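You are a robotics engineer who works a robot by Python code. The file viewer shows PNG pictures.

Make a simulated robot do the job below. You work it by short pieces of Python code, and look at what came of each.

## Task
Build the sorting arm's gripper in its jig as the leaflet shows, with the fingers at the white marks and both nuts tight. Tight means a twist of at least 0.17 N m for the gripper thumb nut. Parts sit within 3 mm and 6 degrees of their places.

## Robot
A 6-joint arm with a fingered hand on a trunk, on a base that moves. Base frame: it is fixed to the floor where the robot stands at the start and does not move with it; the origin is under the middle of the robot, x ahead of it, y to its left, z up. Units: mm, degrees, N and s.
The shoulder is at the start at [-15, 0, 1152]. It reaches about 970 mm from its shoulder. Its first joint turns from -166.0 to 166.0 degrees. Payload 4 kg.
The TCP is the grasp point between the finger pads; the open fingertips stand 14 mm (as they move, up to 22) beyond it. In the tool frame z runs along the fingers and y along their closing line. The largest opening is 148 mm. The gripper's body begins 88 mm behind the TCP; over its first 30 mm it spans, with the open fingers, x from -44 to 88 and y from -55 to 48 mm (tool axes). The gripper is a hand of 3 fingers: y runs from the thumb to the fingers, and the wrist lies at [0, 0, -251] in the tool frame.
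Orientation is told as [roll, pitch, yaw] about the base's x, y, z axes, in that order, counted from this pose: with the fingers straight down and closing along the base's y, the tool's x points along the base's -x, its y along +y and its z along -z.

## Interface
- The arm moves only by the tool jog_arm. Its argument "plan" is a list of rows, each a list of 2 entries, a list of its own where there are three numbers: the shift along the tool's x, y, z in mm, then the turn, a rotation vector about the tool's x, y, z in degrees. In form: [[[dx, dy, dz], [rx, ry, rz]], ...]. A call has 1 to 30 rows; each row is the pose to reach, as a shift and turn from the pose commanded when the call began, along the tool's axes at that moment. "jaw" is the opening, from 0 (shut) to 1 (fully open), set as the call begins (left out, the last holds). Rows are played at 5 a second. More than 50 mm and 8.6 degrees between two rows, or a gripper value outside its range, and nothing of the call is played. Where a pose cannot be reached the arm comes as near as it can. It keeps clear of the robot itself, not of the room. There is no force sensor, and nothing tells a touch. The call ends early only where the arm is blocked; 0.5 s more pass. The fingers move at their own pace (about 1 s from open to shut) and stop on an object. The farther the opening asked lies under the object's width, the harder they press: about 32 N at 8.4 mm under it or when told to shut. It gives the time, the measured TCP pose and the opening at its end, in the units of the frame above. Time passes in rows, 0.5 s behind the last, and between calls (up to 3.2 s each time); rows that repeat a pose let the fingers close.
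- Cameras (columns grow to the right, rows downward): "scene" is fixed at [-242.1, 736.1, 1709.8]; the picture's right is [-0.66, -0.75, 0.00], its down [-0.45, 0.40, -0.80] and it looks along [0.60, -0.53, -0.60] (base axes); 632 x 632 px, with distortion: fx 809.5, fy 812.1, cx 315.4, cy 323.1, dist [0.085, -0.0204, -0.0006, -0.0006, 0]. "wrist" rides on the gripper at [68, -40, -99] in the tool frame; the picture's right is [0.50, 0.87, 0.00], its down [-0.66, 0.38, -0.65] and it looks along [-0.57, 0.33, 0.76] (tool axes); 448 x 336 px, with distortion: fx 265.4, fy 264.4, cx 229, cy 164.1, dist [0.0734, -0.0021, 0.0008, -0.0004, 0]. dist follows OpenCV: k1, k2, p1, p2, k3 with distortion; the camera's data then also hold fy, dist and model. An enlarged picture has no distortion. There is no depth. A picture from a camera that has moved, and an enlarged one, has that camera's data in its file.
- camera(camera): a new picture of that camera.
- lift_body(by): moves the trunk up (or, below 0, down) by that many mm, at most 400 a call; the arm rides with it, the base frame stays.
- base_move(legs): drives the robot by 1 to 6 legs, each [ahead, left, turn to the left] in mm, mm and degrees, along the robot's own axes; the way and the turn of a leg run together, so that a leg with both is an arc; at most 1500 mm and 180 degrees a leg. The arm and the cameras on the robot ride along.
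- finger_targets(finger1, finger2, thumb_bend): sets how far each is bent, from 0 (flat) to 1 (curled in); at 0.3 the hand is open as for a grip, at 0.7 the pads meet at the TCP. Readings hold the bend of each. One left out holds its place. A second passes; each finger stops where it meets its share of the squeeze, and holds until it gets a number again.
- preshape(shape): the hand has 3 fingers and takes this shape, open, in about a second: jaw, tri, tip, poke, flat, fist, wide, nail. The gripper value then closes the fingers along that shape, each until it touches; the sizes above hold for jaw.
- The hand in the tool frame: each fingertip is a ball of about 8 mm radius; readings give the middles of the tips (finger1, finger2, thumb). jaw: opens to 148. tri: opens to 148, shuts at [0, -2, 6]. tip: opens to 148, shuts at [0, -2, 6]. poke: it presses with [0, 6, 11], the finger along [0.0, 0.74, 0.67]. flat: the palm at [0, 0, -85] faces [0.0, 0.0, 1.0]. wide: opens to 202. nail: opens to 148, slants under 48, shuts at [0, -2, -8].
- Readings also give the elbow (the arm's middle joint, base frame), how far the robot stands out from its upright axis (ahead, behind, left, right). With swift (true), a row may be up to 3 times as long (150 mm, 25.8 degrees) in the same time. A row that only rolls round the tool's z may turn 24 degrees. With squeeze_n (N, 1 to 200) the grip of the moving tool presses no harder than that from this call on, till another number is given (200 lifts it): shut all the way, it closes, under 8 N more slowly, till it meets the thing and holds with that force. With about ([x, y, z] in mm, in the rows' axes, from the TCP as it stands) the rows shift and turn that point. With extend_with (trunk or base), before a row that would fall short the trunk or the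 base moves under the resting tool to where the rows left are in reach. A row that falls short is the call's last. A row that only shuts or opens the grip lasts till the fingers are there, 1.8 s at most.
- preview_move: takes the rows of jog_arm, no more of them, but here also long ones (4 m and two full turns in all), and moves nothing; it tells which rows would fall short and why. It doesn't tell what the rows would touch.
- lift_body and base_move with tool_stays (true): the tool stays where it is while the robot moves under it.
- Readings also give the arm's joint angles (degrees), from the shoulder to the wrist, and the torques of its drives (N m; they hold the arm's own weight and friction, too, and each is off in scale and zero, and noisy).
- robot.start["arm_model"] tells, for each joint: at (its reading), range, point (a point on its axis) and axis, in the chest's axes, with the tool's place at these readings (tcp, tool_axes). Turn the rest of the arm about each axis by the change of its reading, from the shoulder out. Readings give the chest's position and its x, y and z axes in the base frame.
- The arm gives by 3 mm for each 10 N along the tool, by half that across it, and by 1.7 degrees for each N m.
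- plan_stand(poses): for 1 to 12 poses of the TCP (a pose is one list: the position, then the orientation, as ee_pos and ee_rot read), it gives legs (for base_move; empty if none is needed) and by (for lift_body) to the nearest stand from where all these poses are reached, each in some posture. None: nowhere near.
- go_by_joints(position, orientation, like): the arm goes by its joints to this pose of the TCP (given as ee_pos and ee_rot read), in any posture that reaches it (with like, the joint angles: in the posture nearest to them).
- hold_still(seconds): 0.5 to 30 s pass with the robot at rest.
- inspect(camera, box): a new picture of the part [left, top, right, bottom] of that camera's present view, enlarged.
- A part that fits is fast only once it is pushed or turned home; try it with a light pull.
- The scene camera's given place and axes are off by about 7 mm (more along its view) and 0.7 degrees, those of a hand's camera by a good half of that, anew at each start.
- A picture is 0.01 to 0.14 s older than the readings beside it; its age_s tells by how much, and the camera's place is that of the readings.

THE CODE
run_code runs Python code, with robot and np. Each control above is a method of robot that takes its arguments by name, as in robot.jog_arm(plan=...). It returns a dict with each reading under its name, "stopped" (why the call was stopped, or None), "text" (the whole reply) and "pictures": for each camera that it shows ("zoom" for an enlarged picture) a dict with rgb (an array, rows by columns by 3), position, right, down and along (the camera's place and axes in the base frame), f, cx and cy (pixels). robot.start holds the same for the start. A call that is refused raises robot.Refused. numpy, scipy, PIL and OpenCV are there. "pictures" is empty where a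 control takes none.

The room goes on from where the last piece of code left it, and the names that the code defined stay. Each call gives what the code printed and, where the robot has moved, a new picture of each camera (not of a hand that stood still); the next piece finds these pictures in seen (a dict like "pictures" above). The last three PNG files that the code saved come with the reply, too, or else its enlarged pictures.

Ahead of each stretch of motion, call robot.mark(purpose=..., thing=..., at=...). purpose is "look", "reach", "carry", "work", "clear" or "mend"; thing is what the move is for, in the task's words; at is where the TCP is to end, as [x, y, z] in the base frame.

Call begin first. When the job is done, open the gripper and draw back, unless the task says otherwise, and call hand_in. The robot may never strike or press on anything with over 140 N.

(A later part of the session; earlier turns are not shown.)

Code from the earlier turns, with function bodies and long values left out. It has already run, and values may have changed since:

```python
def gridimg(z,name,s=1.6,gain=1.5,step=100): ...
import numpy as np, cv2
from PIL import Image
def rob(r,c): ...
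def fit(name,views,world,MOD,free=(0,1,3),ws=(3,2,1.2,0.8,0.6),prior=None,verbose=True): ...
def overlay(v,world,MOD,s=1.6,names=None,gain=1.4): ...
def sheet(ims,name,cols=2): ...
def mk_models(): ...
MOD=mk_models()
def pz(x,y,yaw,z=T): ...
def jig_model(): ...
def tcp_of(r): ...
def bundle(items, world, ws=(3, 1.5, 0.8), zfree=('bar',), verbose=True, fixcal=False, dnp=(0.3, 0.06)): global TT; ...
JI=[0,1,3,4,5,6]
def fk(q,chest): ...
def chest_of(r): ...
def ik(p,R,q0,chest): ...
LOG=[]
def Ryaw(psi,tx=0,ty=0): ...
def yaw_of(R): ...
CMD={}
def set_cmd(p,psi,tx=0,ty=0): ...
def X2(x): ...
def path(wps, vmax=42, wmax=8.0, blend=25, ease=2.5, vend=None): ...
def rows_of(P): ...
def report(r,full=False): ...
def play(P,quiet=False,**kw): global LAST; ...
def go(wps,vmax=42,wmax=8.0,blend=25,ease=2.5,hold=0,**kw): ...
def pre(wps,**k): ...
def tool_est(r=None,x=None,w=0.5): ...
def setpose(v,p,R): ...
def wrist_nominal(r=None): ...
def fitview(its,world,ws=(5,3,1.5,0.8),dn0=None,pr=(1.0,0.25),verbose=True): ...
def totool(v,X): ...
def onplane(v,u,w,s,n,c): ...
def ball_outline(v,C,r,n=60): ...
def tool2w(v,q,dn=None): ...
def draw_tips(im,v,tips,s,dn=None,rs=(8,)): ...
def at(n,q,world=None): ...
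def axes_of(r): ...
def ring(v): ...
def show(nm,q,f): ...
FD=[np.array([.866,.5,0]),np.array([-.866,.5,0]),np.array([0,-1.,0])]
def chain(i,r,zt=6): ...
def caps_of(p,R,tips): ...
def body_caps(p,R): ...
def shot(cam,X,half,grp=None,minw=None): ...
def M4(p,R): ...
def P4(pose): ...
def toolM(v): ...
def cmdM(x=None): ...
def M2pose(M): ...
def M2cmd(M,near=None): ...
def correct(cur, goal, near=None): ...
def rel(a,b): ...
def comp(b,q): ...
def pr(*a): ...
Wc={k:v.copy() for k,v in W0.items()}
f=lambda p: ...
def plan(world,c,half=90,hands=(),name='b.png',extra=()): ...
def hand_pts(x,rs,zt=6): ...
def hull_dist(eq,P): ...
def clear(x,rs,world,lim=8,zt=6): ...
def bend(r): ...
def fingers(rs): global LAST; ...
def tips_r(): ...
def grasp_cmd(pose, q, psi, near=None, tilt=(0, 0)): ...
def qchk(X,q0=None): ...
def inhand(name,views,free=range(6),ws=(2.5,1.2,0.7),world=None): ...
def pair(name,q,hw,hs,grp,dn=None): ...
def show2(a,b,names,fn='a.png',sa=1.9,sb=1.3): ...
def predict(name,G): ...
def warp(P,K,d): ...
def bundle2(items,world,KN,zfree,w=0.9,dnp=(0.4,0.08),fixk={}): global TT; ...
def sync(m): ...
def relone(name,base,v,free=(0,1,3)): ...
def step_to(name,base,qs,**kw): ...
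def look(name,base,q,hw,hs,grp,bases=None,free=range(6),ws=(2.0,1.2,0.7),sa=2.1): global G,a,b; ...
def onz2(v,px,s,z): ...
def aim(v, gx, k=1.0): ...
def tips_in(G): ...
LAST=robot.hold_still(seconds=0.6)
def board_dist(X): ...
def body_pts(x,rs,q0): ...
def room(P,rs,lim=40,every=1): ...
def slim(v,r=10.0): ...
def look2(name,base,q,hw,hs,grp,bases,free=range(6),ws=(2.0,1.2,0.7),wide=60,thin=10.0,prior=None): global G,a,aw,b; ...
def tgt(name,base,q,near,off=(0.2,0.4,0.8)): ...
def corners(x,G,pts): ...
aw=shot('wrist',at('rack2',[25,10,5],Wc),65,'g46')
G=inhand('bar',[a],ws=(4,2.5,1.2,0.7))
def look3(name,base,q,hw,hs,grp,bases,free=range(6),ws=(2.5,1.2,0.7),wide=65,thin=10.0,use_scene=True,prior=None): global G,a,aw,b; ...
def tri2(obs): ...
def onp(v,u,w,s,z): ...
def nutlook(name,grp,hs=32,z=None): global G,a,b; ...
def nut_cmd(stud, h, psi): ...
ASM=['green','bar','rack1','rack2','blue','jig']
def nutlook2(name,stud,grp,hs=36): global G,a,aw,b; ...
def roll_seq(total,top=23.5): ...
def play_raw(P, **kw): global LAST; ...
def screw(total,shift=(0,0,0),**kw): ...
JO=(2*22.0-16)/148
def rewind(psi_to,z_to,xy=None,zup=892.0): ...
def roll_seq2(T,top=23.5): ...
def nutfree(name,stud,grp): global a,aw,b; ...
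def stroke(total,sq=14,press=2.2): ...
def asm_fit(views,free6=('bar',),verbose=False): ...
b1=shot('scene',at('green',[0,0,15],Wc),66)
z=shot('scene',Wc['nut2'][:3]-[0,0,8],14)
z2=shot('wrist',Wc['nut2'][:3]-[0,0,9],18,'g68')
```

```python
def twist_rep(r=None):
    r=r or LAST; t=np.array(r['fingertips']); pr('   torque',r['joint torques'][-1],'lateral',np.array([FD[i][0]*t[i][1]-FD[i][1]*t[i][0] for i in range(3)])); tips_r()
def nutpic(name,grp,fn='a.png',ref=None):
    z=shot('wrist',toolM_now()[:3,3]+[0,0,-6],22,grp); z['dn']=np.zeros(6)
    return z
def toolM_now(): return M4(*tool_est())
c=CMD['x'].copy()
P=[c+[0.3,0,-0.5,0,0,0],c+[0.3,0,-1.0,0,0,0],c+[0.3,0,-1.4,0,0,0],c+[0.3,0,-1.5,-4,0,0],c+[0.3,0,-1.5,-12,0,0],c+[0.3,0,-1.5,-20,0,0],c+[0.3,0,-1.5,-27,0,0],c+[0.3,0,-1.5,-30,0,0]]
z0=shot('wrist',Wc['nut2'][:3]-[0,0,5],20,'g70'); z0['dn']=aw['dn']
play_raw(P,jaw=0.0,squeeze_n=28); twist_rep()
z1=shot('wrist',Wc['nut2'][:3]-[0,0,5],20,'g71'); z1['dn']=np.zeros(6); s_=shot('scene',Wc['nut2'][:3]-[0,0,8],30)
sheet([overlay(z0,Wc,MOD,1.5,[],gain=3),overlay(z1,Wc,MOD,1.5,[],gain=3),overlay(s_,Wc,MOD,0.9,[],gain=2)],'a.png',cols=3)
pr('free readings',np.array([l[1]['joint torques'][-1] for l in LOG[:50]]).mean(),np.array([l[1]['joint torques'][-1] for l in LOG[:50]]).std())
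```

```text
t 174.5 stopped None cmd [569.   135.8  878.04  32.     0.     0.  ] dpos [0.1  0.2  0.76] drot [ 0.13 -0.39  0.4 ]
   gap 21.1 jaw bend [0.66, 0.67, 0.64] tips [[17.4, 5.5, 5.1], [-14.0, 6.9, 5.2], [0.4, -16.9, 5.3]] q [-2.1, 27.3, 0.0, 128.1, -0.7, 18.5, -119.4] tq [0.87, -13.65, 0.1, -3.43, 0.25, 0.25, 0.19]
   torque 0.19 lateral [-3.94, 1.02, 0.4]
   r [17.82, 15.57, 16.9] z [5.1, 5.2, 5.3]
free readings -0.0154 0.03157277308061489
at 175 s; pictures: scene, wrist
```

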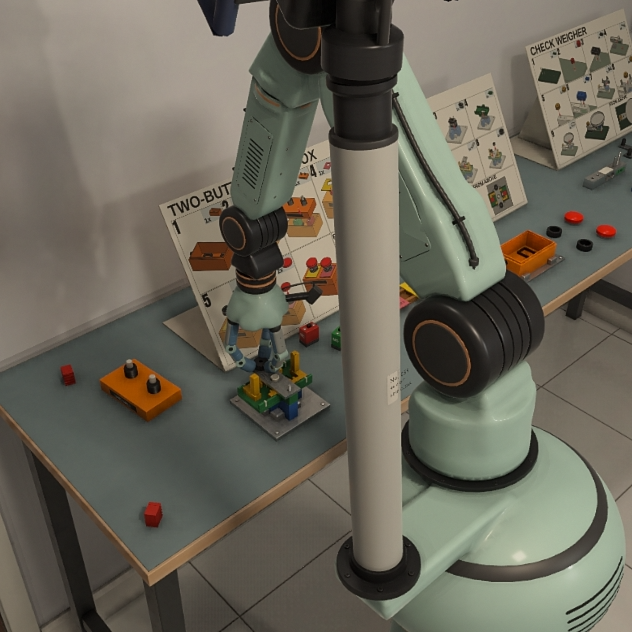

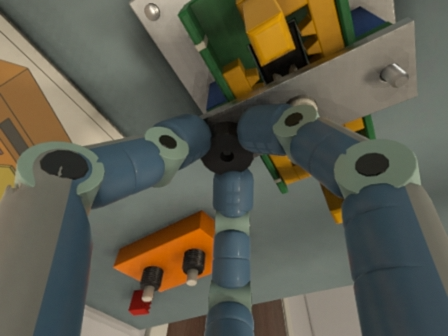

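View a.png

```text
The path a.png is not an absolute path, it should start with `/`. Maybe you meant /a.png?
```

```python
sheet([overlay(z0,Wc,MOD,1.5,[],gain=3),overlay(z1,Wc,MOD,1.5,[],gain=3)],'c.png',cols=2)
gridimg(s_,'d.png',1.5,1.8,5000)
```

```text
at 175 s; pictures: c.png, d.png
```

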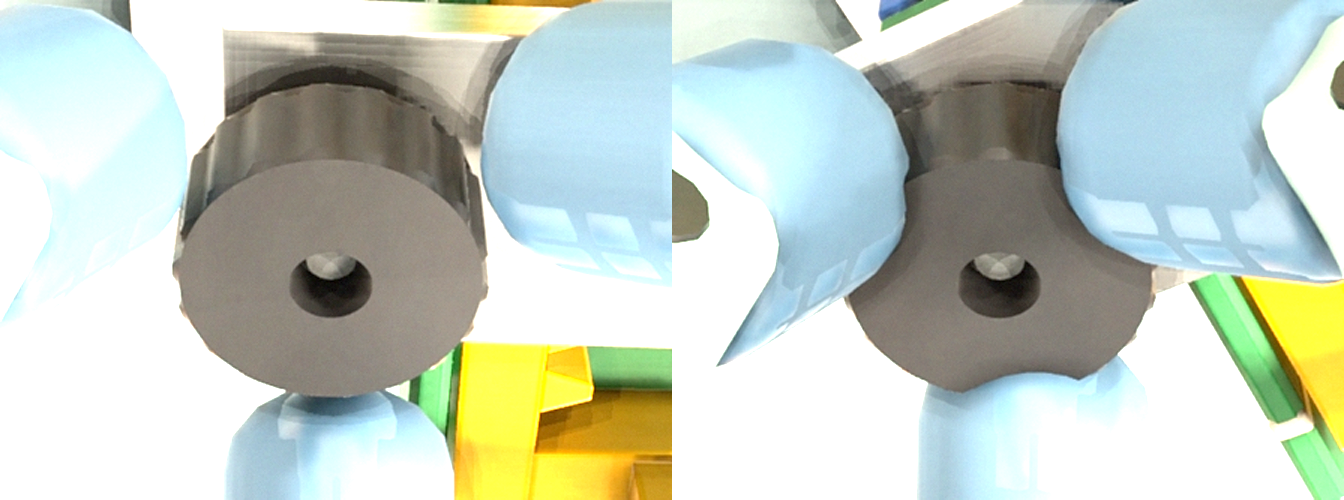

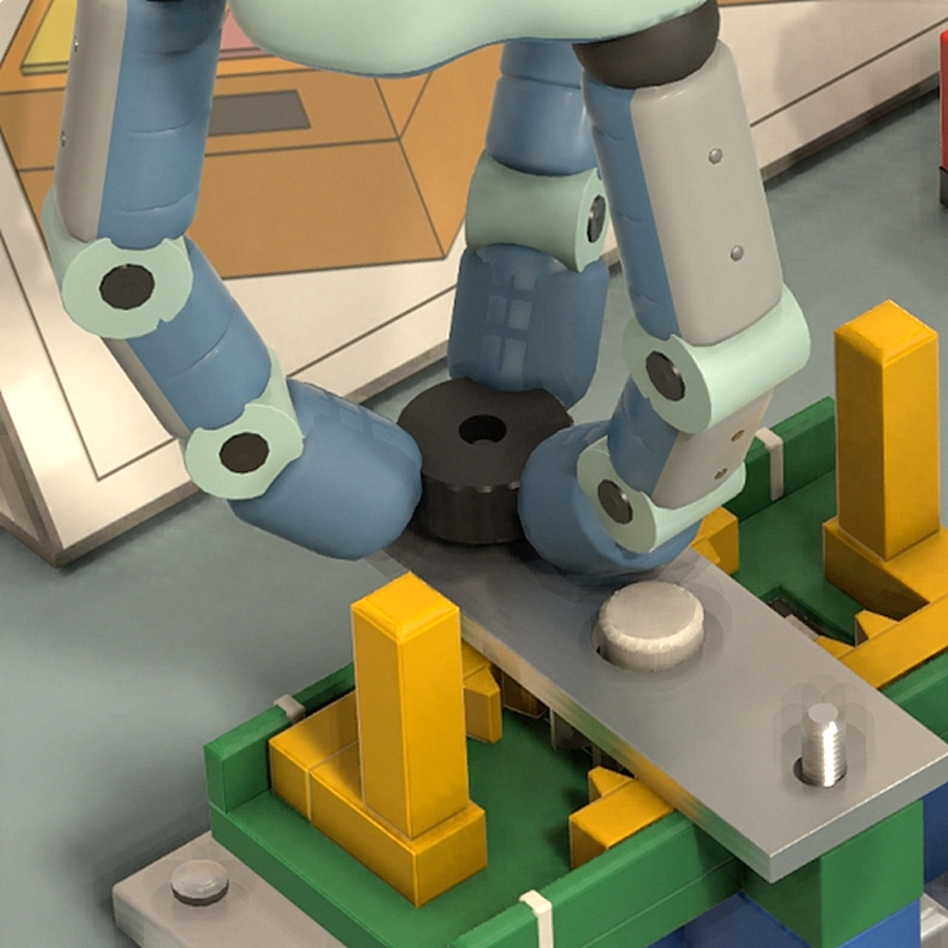

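```python
c=CMD['x'].copy()
play_raw([c+[0,0,0,-5,0,0],c+[0,0,0,-12,0,0],c+[0,0,0,-16,0,0]]); twist_rep()
z2=shot('wrist',Wc['nut2'][:3]-[0,0,5],20,'g72'); z2['dn']=np.zeros(6); s_=shot('scene',Wc['nut2'][:3]-[0,0,8],30)
sheet([overlay(z1,Wc,MOD,2,[],gain=3),overlay(z2,Wc,MOD,2,[],gain=3)],'c.png',cols=2)
gridimg(s_,'d.png',1.5,1.8,5000)
```

```text
t 175.5 stopped None cmd [569.   135.8  878.04  16.     0.     0.  ] dpos [-0.2   0.6   1.26] drot [-0.11 -0.34  0.5 ]
   gap 21.1 jaw bend [0.66, 0.66, 0.64] tips [[16.1, 5.4, 4.8], [-15.1, 6.6, 4.8], [0.0, -16.1, 4.6]] q [-2.0, 27.3, 0.0, 128.1, -0.6, 18.6, -103.9] tq [1.02, -14.08, 0.08, -2.25, 0.27, 0.61, 0.21]
   torque 0.21 lateral [-3.37, 1.83, 0.0]
   r [16.64, 16.38, 16.1] z [4.8, 4.8, 4.6]
at 175 s; pictures: scene, wrist, c.png, d.png
```

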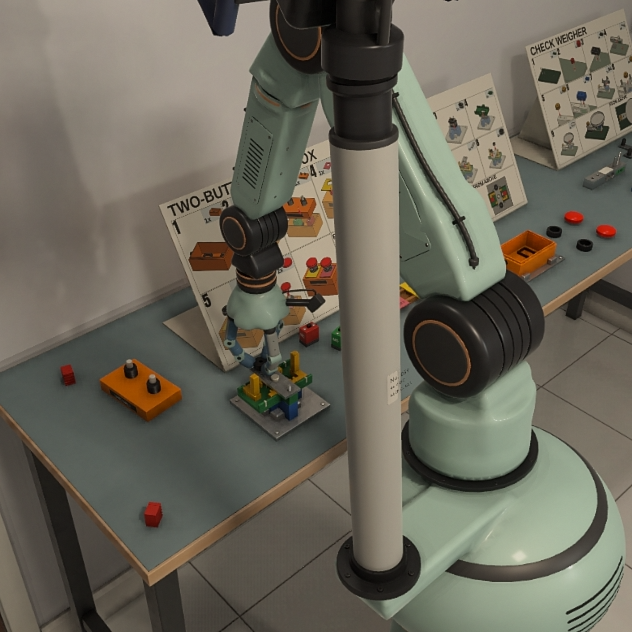

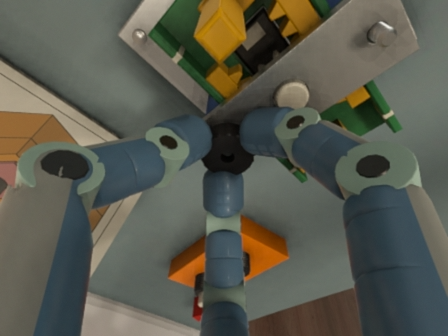

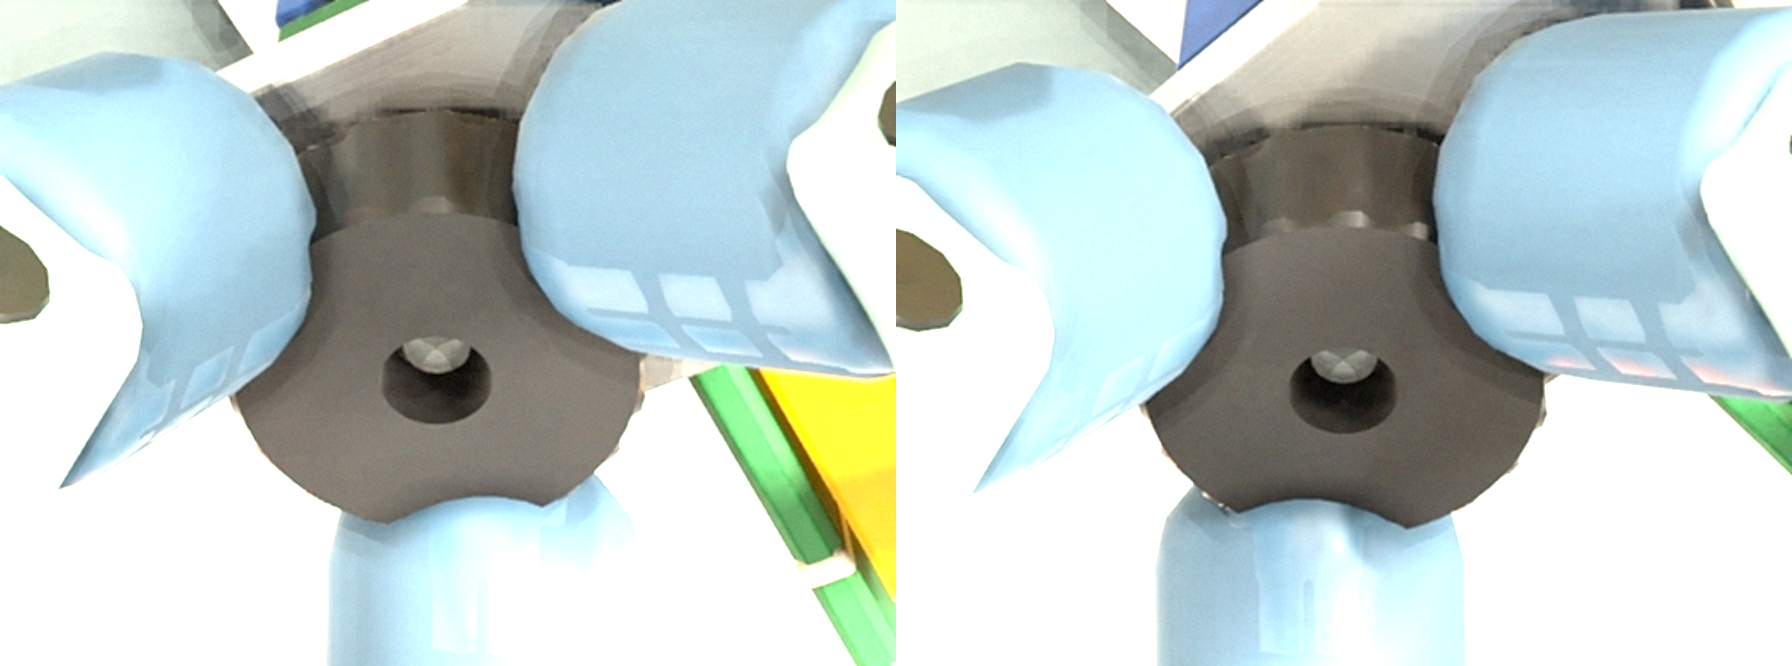

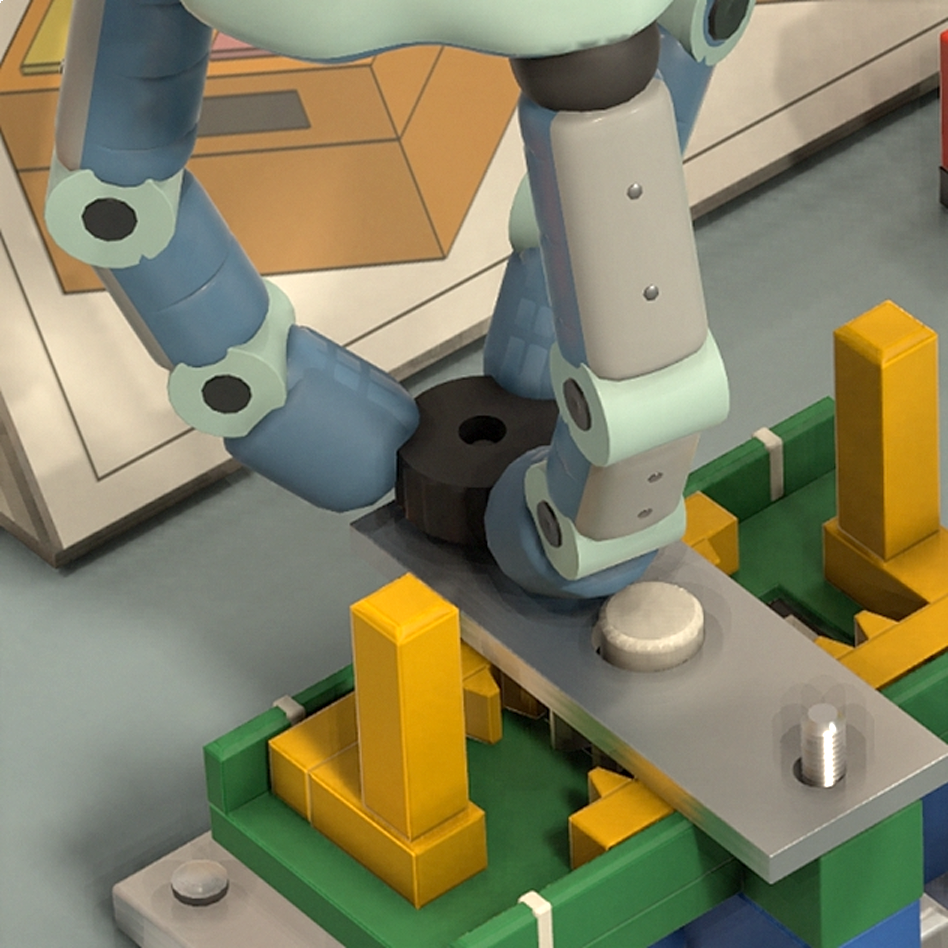

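```python
s_prev=shot('scene',Wc['nut2'][:3]-[0,0,5],14)
c=CMD['x']+[0,0,0.5,0,0,0]
play_raw([c.copy(),c+[0,0,0,-2,0,0],c+[0,0,0,-7,0,0],c+[0,0,0,-12,0,0],c+[0,0,0,-16,0,0]],jaw=0.0,squeeze_n=200); twist_rep()
z3=shot('wrist',Wc['nut2'][:3]-[0,0,5],20,'g73'); z3['dn']=np.zeros(6); s_=shot('scene',Wc['nut2'][:3]-[0,0,5],14)
sheet([overlay(z2,Wc,MOD,2,[],gain=3),overlay(z3,Wc,MOD,2,[],gain=3)],'c.png',cols=2)
sheet([overlay(s_prev,Wc,MOD,1.5,[],gain=3),overlay(s_,Wc,MOD,1.5,[],gain=3)],'d.png',cols=2)
```

```text
t 176.8 stopped None cmd [569.   135.8  878.54   0.     0.     0.  ] dpos [-0.3   0.9   1.06] drot [ 0.2 -0.3  0.6]
   gap 21.1 jaw bend [0.66, 0.66, 0.64] tips [[16.1, 5.4, 4.8], [-13.7, 6.9, 5.0], [0.0, -16.1, 4.6]] q [-2.0, 27.3, 0.0, 128.1, -0.3, 18.6, -88.2] tq [-0.87, -13.78, 0.13, -2.24, 0.38, 0.49, 0.29]
   torque 0.29 lateral [-3.37, 0.87, 0.0]
   r [16.64, 15.31, 16.1] z [4.8, 5.0, 4.6]
at 177 s; pictures: scene, wrist, c.png, d.png
```

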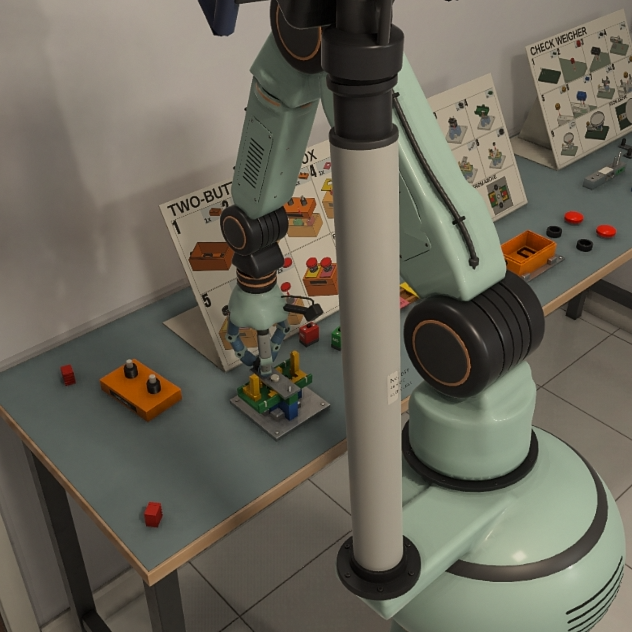

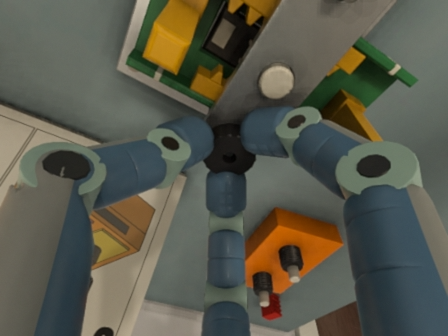

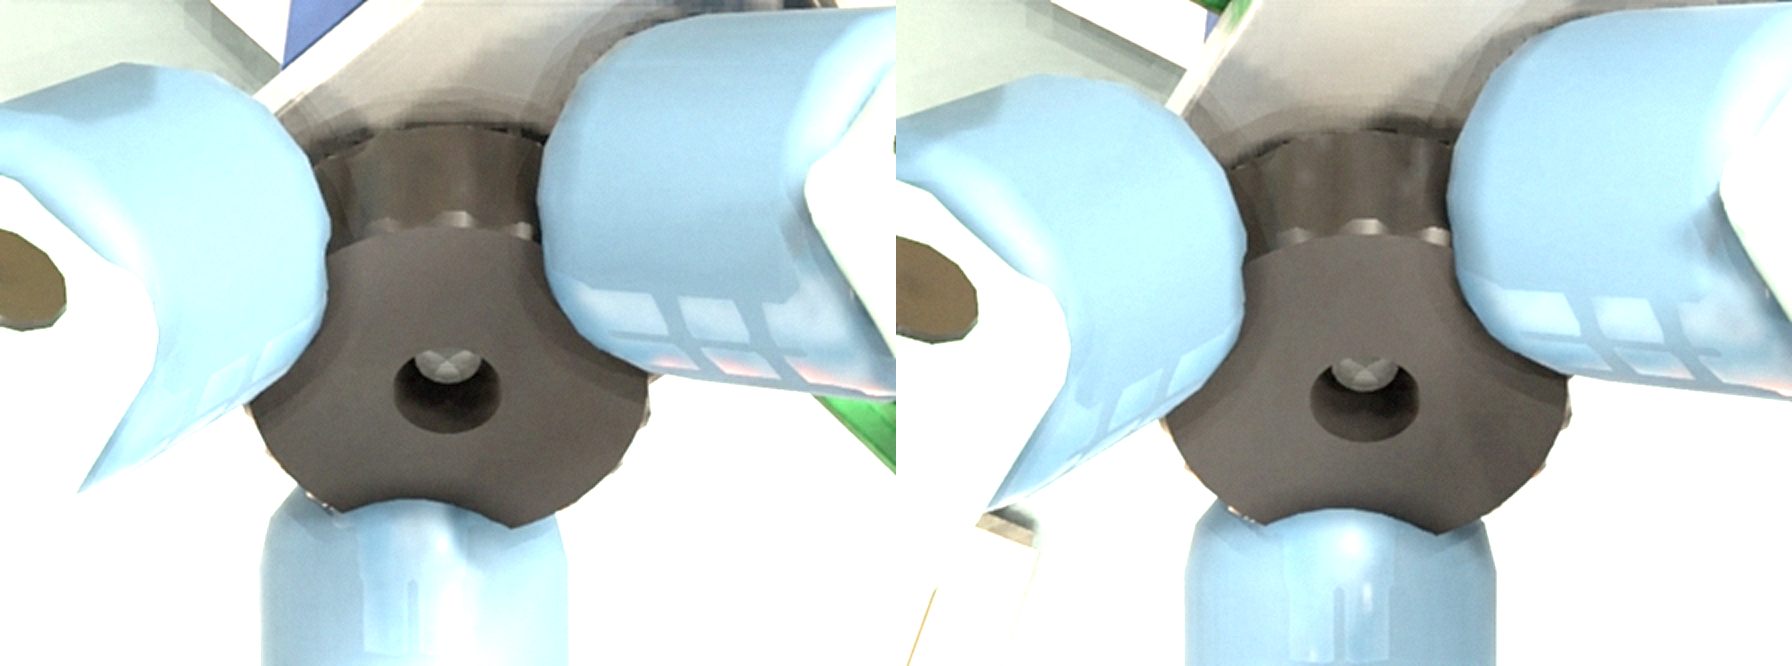

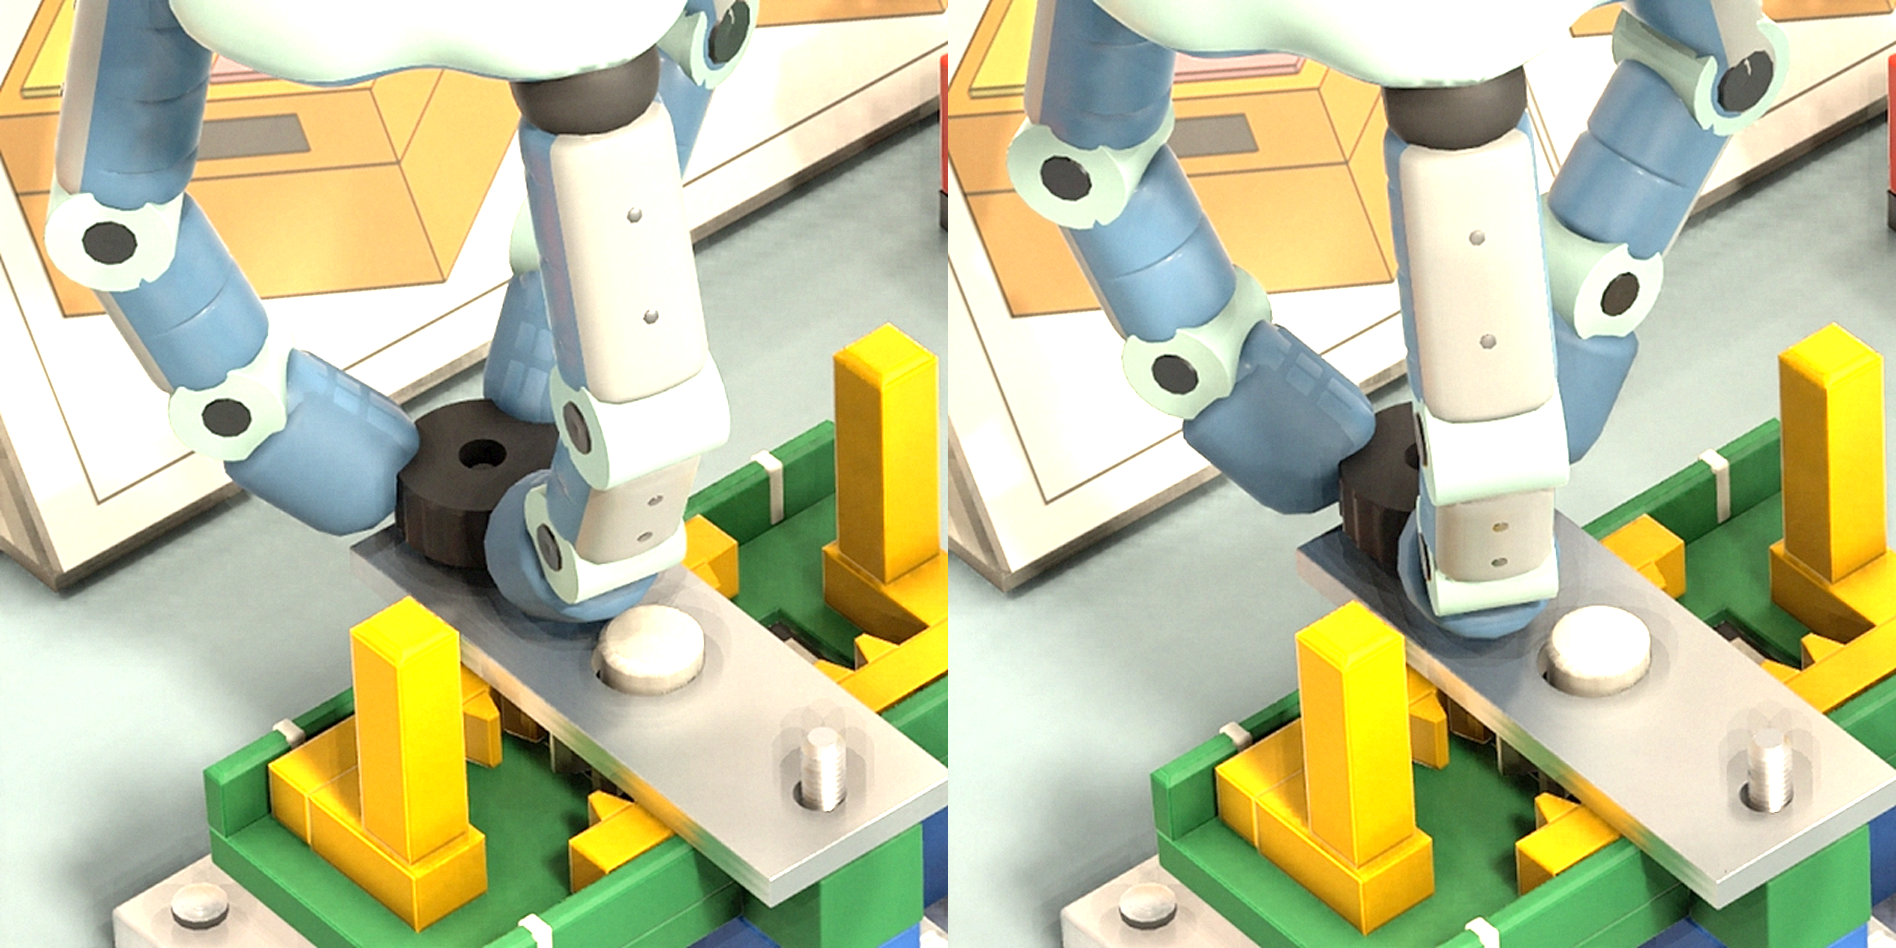

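```python
N1=np.array([452.8,12.6]); hd=np.arctan2(N1[1]-123,N1[0]-185)
def lean(l): return [l*np.cos(hd),l*np.sin(hd)]
for l in (-2.6,-2.4,-2.2,-2.0,-1.8,1.8,2.0,2.2,2.4,2.6):
    X=[np.r_[N1,z,40,lean(l)] for z in (900,880,865,850,840,830,817)]
    q0=np.array(LAST['joint angles'],float); q0[6]=-150
    Q=qchk(X,q0); print(l,Q[:,3].round(0).tolist(),Q[:,4].round(1).tolist(),Q[-1,5].round(0))
```

```text
-2.6 [-3.0, -5.0, -7.0, -16.0, -49.0, -148.0, -168.0] [11.6, 7.7, 5.0, 2.4, 0.9, 1.3, 3.2] 18.0
-2.4 [-2.0, -3.0, -5.0, -11.0, -38.0, -157.0, -171.0] [11.5, 7.7, 4.9, 2.3, 0.7, 1.2, 3.1] 22.0
-2.2 [-1.0, -2.0, -3.0, -6.0, -23.0, -167.0, -175.0] [11.5, 7.7, 4.9, 2.2, 0.6, 1.1, 3.1] 26.0
-2.0 [0.0, 0.0, 0.0, -0.0, -2.0, 1.0, 1.0] [11.5, 7.6, 4.9, 2.2, 0.5, -1.1, -3.1] -150.0
-1.8 [1.0, 2.0, 3.0, 5.0, 21.0, 170.0, 177.0] [11.5, 7.6, 4.9, 2.2, 0.6, 1.1, 3.2] -327.0
1.8 [20.0, 29.0, 41.0, 62.0, 84.0, 106.0, 128.0] [12.2, 8.6, 6.3, 4.6, 4.1, 4.2, 5.2] -282.0
2.0 [21.0, 30.0, 42.0, 63.0, 84.0, 105.0, 127.0] [12.3, 8.7, 6.5, 4.8, 4.3, 4.4, 5.4] -280.0
2.2 [22.0, 31.0, 43.0, 64.0, 84.0, 105.0, 125.0] [12.3, 8.9, 6.6, 5.0, 4.5, 4.7, 5.5] -279.0
2.4 [23.0, 32.0, 45.0, 65.0, 84.0, 104.0, 124.0] [12.4, 9.0, 6.8, 5.2, 4.8, 4.9, 5.7] -278.0
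2.6 [24.0, 33.0, 46.0, 66.0, 84.0, 103.0, 123.0] [12.5, 9.1, 6.9, 5.4, 5.0, 5.1, 5.9] -277.0
at 177 s; pictures: none, as the robot has not moved
```

```python
def qchk2(X,d,q0=None):
    L=dict(LAST); L['chest position']=list(np.array(LAST['chest position'])+np.r_[d,0]); ch=chest_of(L)
    q=np.array(LAST['joint angles'] if q0 is None else q0,float); out=[]
    for x in X:
        q,e=ik(*X2(np.array(list(x)+[0]*(6-len(x)),float)),q,ch); out.append(np.r_[q[JI],e])
    return np.array(out).round(0)
for d in ([-40,50],[-45,55],[-35,65]):
    print(d)
    print(qchk2([[452.8,12.6,z,35] for z in (900,850,817)],d))
    print(qchk2([[496.7,135,882,80]],d,[0,25,0,135,0,15,-165]))
    print(qchk2([[819,352,z,0] for z in (900,825)],d))
    print(qchk2([[467,411,z,0] for z in (825,)],d))
pr(Wc['pad1'],Wc['pad2'])
```

```text
[-40, 50]
[[  28.   22.  135.    9.   18. -161.    0.]
 [  27.   31.  134.   15.   10. -167.    0.]
 [  27.   36.  133.   26.    6. -178.    0.]]
[[   6.   25.  134.    2.   16. -178.    0.]]
[[-15.  64.  43.  -2.  67. -74.   0.]
 [-15.  71.  40.  -2.  63. -74.   0.]]
[[-36.  38. 123. -14.  14. -40.   0.]]
[-45, 55]
[[  28.   23.  134.    8.   19. -161.    0.]
 [  28.   31.  133.   14.   11. -166.    0.]
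 [  27.   37.  132.   23.    7. -175.    0.]]
[[   7.   25.  133.    2.   16. -179.    0.]]
[[-14.  65.  41.  -2.  69. -75.   0.]
 [-14.  72.  38.  -2.  64. -75.   0.]]
[[-35.  38. 123. -14.  14. -42.   0.]]
[-35, 65]
[[  30.   22.  135.    9.   18. -164.    0.]
 [  30.   31.  134.   16.   11. -170.    0.]
 [  29.   37.  133.   27.    6. -181.    0.]]
[[   9.   25.  134.    3.   15. -182.    0.]]
[[-14.  62.  48.  -2.  65. -75.   0.]
 [-14.  69.  45.  -2.  60. -75.   0.]]
[[-35.  37. 126. -15.  12. -40.   0.]]
[467.14, 410.76, 800.93, -51.42, 0.0, 0.0] [819.19, 352.45, 800.95, 164.2, 0.0, 0.0]
at 177 s; pictures: none, as the robot has not moved
```

```python
c=CMD['x'].copy(); up=c+[0,0,41,4,0,0]
robot.mark(purpose='clear',thing='first thumb nut',at=[float(v) for v in up[:3]])
play([c.copy()]+list(path([up],vmax=22,ease=2)),jaw=JO,squeeze_n=14)
b1=shot('scene',at('green',[0,0,15],Wc),66); aw=shot('wrist',at('green',[0,10,20],Wc),75,'g74'); slim(b1,10); slim(aw,11)
fitview([(aw,['jig','blue'])],Wc,ws=(2.5,1.2,0.7),pr=(1.2,0.1))
asm_fit([b1,aw]); fit('nut2',[b1,aw],Wc,MOD,free=(0,1,2),ws=(1.5,0.7))
sheet([overlay(aw,Wc,MOD,2.0,ASM+['nut2']),overlay(b1,Wc,MOD,1.4,ASM+['nut2'])],'a.png')
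robot.mark(purpose='reach',thing='second thumb nut',at=[452.8,12.6,817.])
before=LAST
r=robot.base_move(legs=[[-40,50,0]]); LAST=r; print(r['text'])
```

```text
t 178.6 stopped None cmd [569.   135.8  919.54   4.     0.     0.  ] dpos [-1.5   0.4   0.36] drot [-0.3  -0.02 -0.2 ]
   gap 27.8 jaw bend [0.62, 0.63, 0.63] tips [[18.1, 10.4, 6.4], [-19.3, 11.1, 4.7], [0.6, -22.5, 5.6]] q [-2.3, 21.2, 0.0, 128.0, -1.2, 25.0, -90.3] tq [0.36, -13.15, -0.17, -4.4, 0.08, 0.16, -0.04]
view offset [-0.98, -0.21, 1.33, -0.05, -0.01, 0.08] [('jig', 74, 0.07), ('blue', 7, 0.14)]
blue [532.5, 135.78, 809.51, -90.02, 0.0, 0.0] rel [-0.43, 0.18, -32.47, -0.96, 0.56, 0.17]
green [532.05, 135.71, 841.98, -89.35, -0.17, 0.56] rel [0.0, 0.0, 0.0, 0.0, 0.0, 0.0]
bar [532.2, 136.67, 859.94, -90.02, -0.69, 0.13] rel [-0.91, -0.02, 17.96, -0.67, 0.42, -0.52]
rack1 [533.23, 93.91, 848.86, 91.5, 0.37, 0.11] rel [41.83, 0.64, 6.76, -179.14, 0.45, 0.54]
rack2 [530.48, 177.68, 848.88, -88.22, 0.0, 0.0] rel [-41.96, -1.17, 7.01, 1.13, 0.56, 0.17]
nut2 [568.12, 135.84, 877.31, 78.24, 0.0, 0.0] n 189 mad 0.072
clock: 180.1
ee_pos: [526.1, 185.4, 919.0]
ee_rot: [-0.3, 0.0, 3.8]
finger_gap: 27.8
shape: jaw
bend: [0.62, 0.63, 0.63]
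fingertips: [[18.1, 10.4, 6.4], [-19.3, 11.1, 4.7], [0.6, -22.5, 5.6]]
joint angles: [-2.2, 21.3, 0.0, 128.0, -1.2, 25.0, -90.3]
joint torques: [-0.04, -13.51, -0.12, -4.24, -0.01, 0.15, 0.03]
elbow: [347.1, 177.9, 1470.2]
trunk travel left (down, up): [-299.0, 18.0]
robot x, y, heading: [158.7, 168.2, 0.1]
stands out: [427.0, 260.0, 350.0, 260.0]
chest position: [113.2, 171.0, 1154.2]
chest axes: [[0.995, 0.0032, -0.1001], [-0.0033, 1.0, -0.0004], [0.1001, 0.0008, 0.995]]
at 180 s; pictures: scene, wrist, a.png
```

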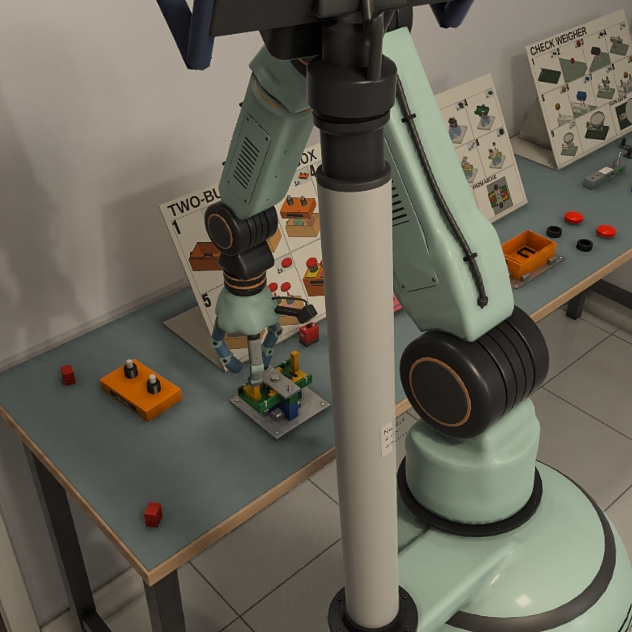

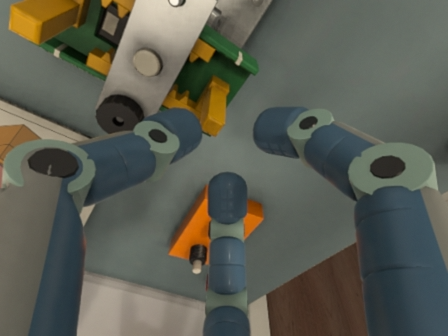

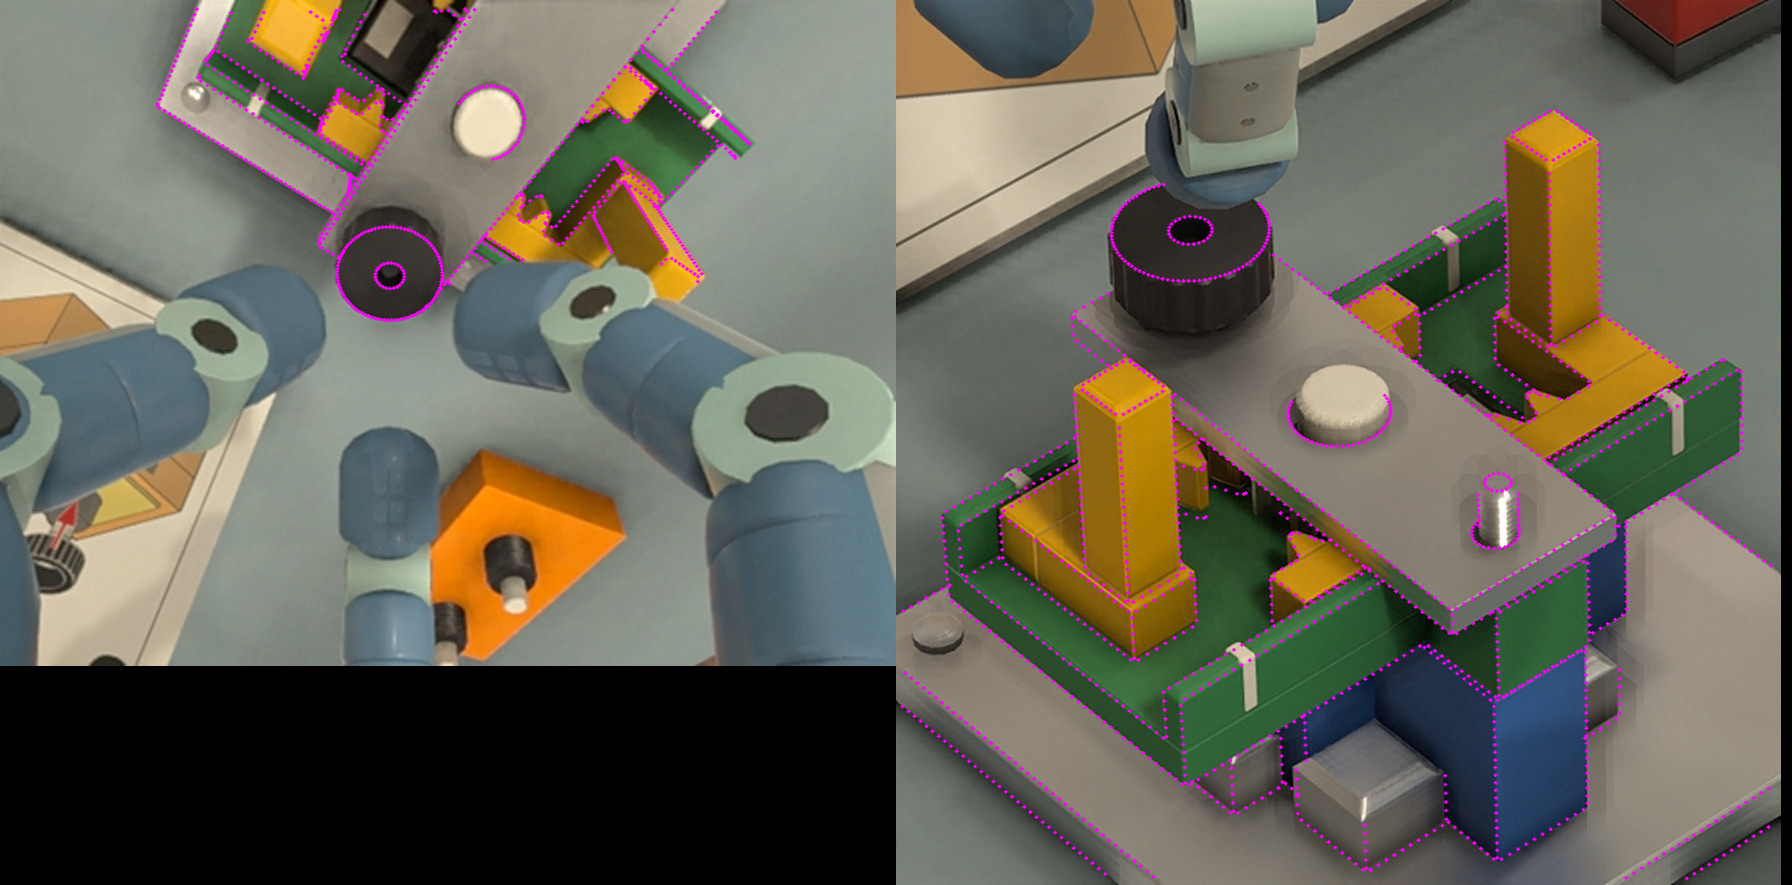

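```python
old=CMD['x'].copy()
d=np.array(LAST['chest position'])-np.array(before['chest position']); pr('chest moved',d,'ee moved',np.array(LAST['ee_pos'])-before['ee_pos'])
CMD['x']=old+np.r_[-41.7,49.4,0,0,0,0]
aw=shot('wrist',at('green',[0,0,20],Wc),70,'g75'); slim(aw,11)
fitview([(aw,ASM+['nut2'])],Wc,ws=(4,2.5,1.2,0.7),pr=(2.5,0.2)); pr('true tool',M2cmd(toolM(aw),0),'cmd',CMD['x'])
Image.fromarray(overlay(aw,Wc,MOD,2.0,ASM+['nut2'])).save('a.png')
```

```text
chest moved [-41.8, 49.6, -1.8] ee moved [-41.4, 49.2, -0.9]
view offset [-0.07, 0.12, 0.42, -0.27, -0.31, 0.01] [('green', 190, 0.21), ('bar', 131, 0.18), ('rack1', 161, 0.25), ('rack2', 243, 0.23), ('blue', 7, 0.39), ('jig', 53, 0.14), ('nut2', 37, 0.14)]
true tool [526.63, 185.42, 919.69, 3.91, -0.42, -0.32] cmd [527.3, 185.2, 919.54, 4.0, 0.0, 0.0]
at 180 s; pictures: a.png
```

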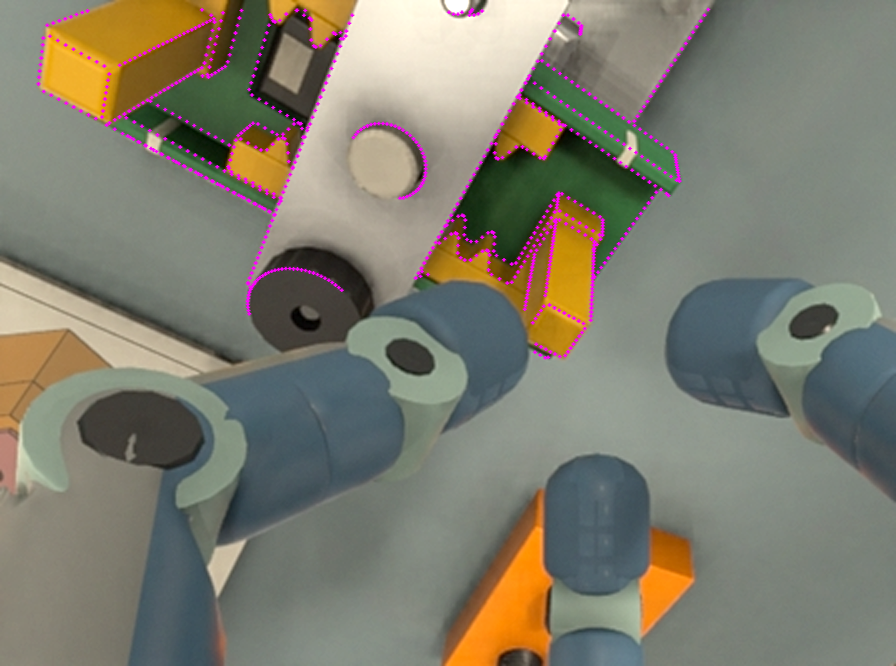

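```python
CMD['x']=np.array([527.1,185.1,919.1,4.0,0,0])
xg=np.array([452.7,12.3,817.0,15,0,0])
wps=[np.array([480,85,915,9,0,0]),xg+[2,3,40,0,0,0],xg]
P=path(wps,vmax=40,wmax=8,blend=25,ease=2.5); print(len(P))
w={k:q for k,q in Wc.items() if k!='nut1'}
ok=True
for x,q in zip(P,qchk(P)):
    cl=[t for t in clear(x,[27]*3,w,10) if [k for k in t[1] if k!='table']]; print(np.round(x).tolist(),q[3:6].round(0),cl)
    if any(v<5 for t in cl for k,v in t[1].items() if k!='table'): ok=False
if ok:
    play(P,jaw=(2*27-16)/148)
    a=shot('wrist',Wc['nut1'][:3]-[0,0,3],26,'g76'); a['dn']=np.zeros(6); slim(a)
    fit('nut1',[a],Wc,MOD,free=(0,1),ws=(2.5,1.2,0.6)); pr('nut - tool',Wc['nut1'][:3]-toolM(a)[:3,3],'tool',toolM(a)[:3,3])
    w={k:q.copy() for k,q in Wc.items()}; fit('nut1',[a],w,MOD,free=(0,1,2),ws=(1.2,0.6)); pr('nut - tool, z free',w['nut1'][:3]-toolM(a)[:3,3])
    Image.fromarray(draw_tips(overlay(a,Wc,MOD,2.0,['nut1'],gain=2),a,a['tips'],2.0)).save('a.png')
```

```text
9
[522.0, 175.0, 919.0, 5.0, 0.0, 0.0] [ -0.  24. -94.] []
[512.0, 152.0, 918.0, 6.0, 0.0, 0.0] [  1.  23. -99.] []
[497.0, 121.0, 916.0, 7.0, 0.0, 0.0] [   2.   22. -107.] []
[482.0, 90.0, 913.0, 9.0, 0.0, 0.0] [   4.   20. -116.] []
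[471.0, 62.0, 895.0, 11.0, 0.0, 0.0] [   6.   17. -125.] []
[462.0, 36.0, 874.0, 13.0, 0.0, 0.0] [   9.   14. -135.] []
[455.0, 16.0, 847.0, 15.0, 0.0, 0.0] [  15.   10. -145.] []
[453.0, 13.0, 825.0, 15.0, 0.0, 0.0] [  21.    7. -152.] []
[453.0, 12.0, 817.0, 15.0, 0.0, 0.0] [  24.    6. -156.] []
t 182.8 stopped None cmd [452.7  12.3 817.   15.    0.    0. ] dpos [-0.7  1.9  1.8] drot [-0.53  0.07 -0.4 ]
   gap 37.3 jaw bend [0.6, 0.6, 0.6] tips [[23.3, 13.9, 6.1], [-23.3, 13.1, 5.6], [-0.9, -27.4, 6.0]] q [26.3, 35.8, 0.0, 133.3, 20.8, 5.9, -151.2] tq [0.64, -14.4, -0.21, -2.21, -0.01, 0.09, 0.0]
nut1 [452.49, 12.88, 813.6, 0.0, 0.0, 0.0] n 110 mad 0.088
nut - tool [0.14, -0.37, -4.3] tool [452.35, 13.25, 817.9]
nut1 [452.95, 13.33, 812.84, 0.0, 0.0, 0.0] n 108 mad 0.026
nut - tool, z free [0.6, 0.08, -5.06]
at 183 s; pictures: scene, wrist, a.png
```

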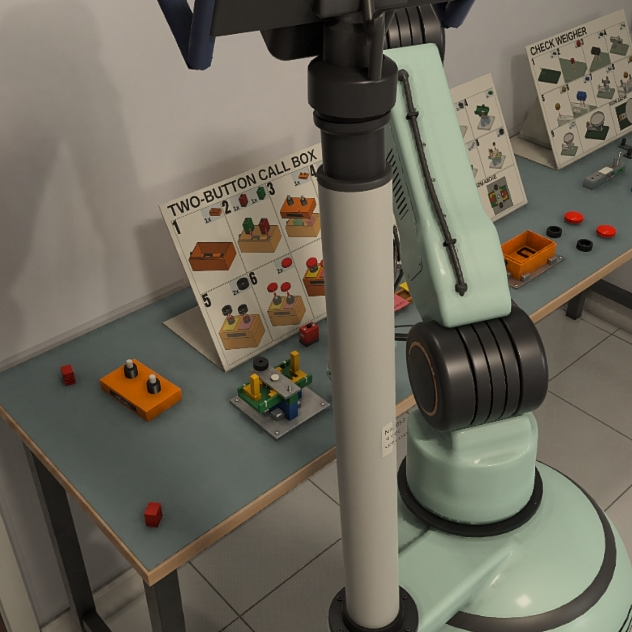

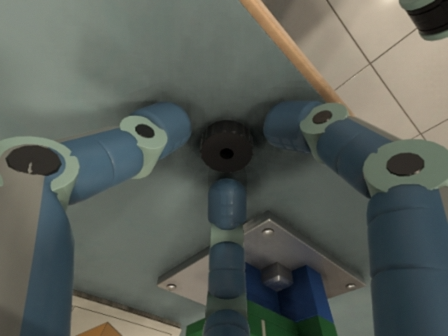

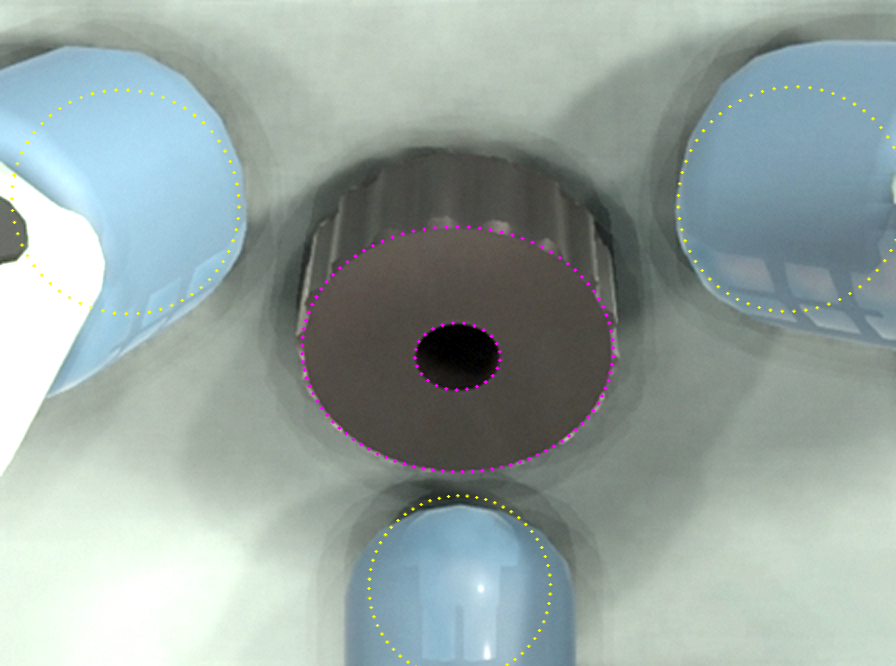

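```python
x=CMD['x']+[0.3,-0.1,-2.1,0,0,0]
play([x,x,x,x],jaw=0.0,squeeze_n=14); tips_r()
a=shot('wrist',Wc['nut1'][:3]-[0,0,3],24,'g77'); a['dn']=np.zeros(6); slim(a,8.5)
fit('nut1',[a],Wc,MOD,free=(0,1,2),ws=(2.5,1.2,0.6))
G=np.linalg.inv(toolM(a))@P4(Wc['nut1']); pr('nut top in tool',G[:3,3])
Image.fromarray(draw_tips(overlay(a,Wc,MOD,2.0,['nut1'],gain=2),a,a['tips'],2.0)).save('a.png')
```

```text
t 184.1 stopped None cmd [453.   12.2 814.9  15.    0.    0. ] dpos [0.8 1.1 3.1] drot [-0.53  0.07 -0.4 ]
   gap 20.9 jaw bend [0.65, 0.65, 0.64] tips [[15.3, 8.7, 6.2], [-15.6, 9.8, 5.6], [-0.5, -17.6, 5.1]] q [26.2, 36.1, 0.0, 133.1, 20.9, 5.8, -151.3] tq [0.67, -14.28, -0.06, -2.08, 0.09, 0.02, -0.03]
   r [17.6, 18.41, 17.6] z [6.2, 5.6, 5.1]
nut1 [453.79, 13.17, 813.58, 0.0, 0.0, 0.0] n 99 mad 0.034
nut top in tool [-0.49, 0.32, 2.87]
at 184 s; pictures: scene, wrist, a.png
```

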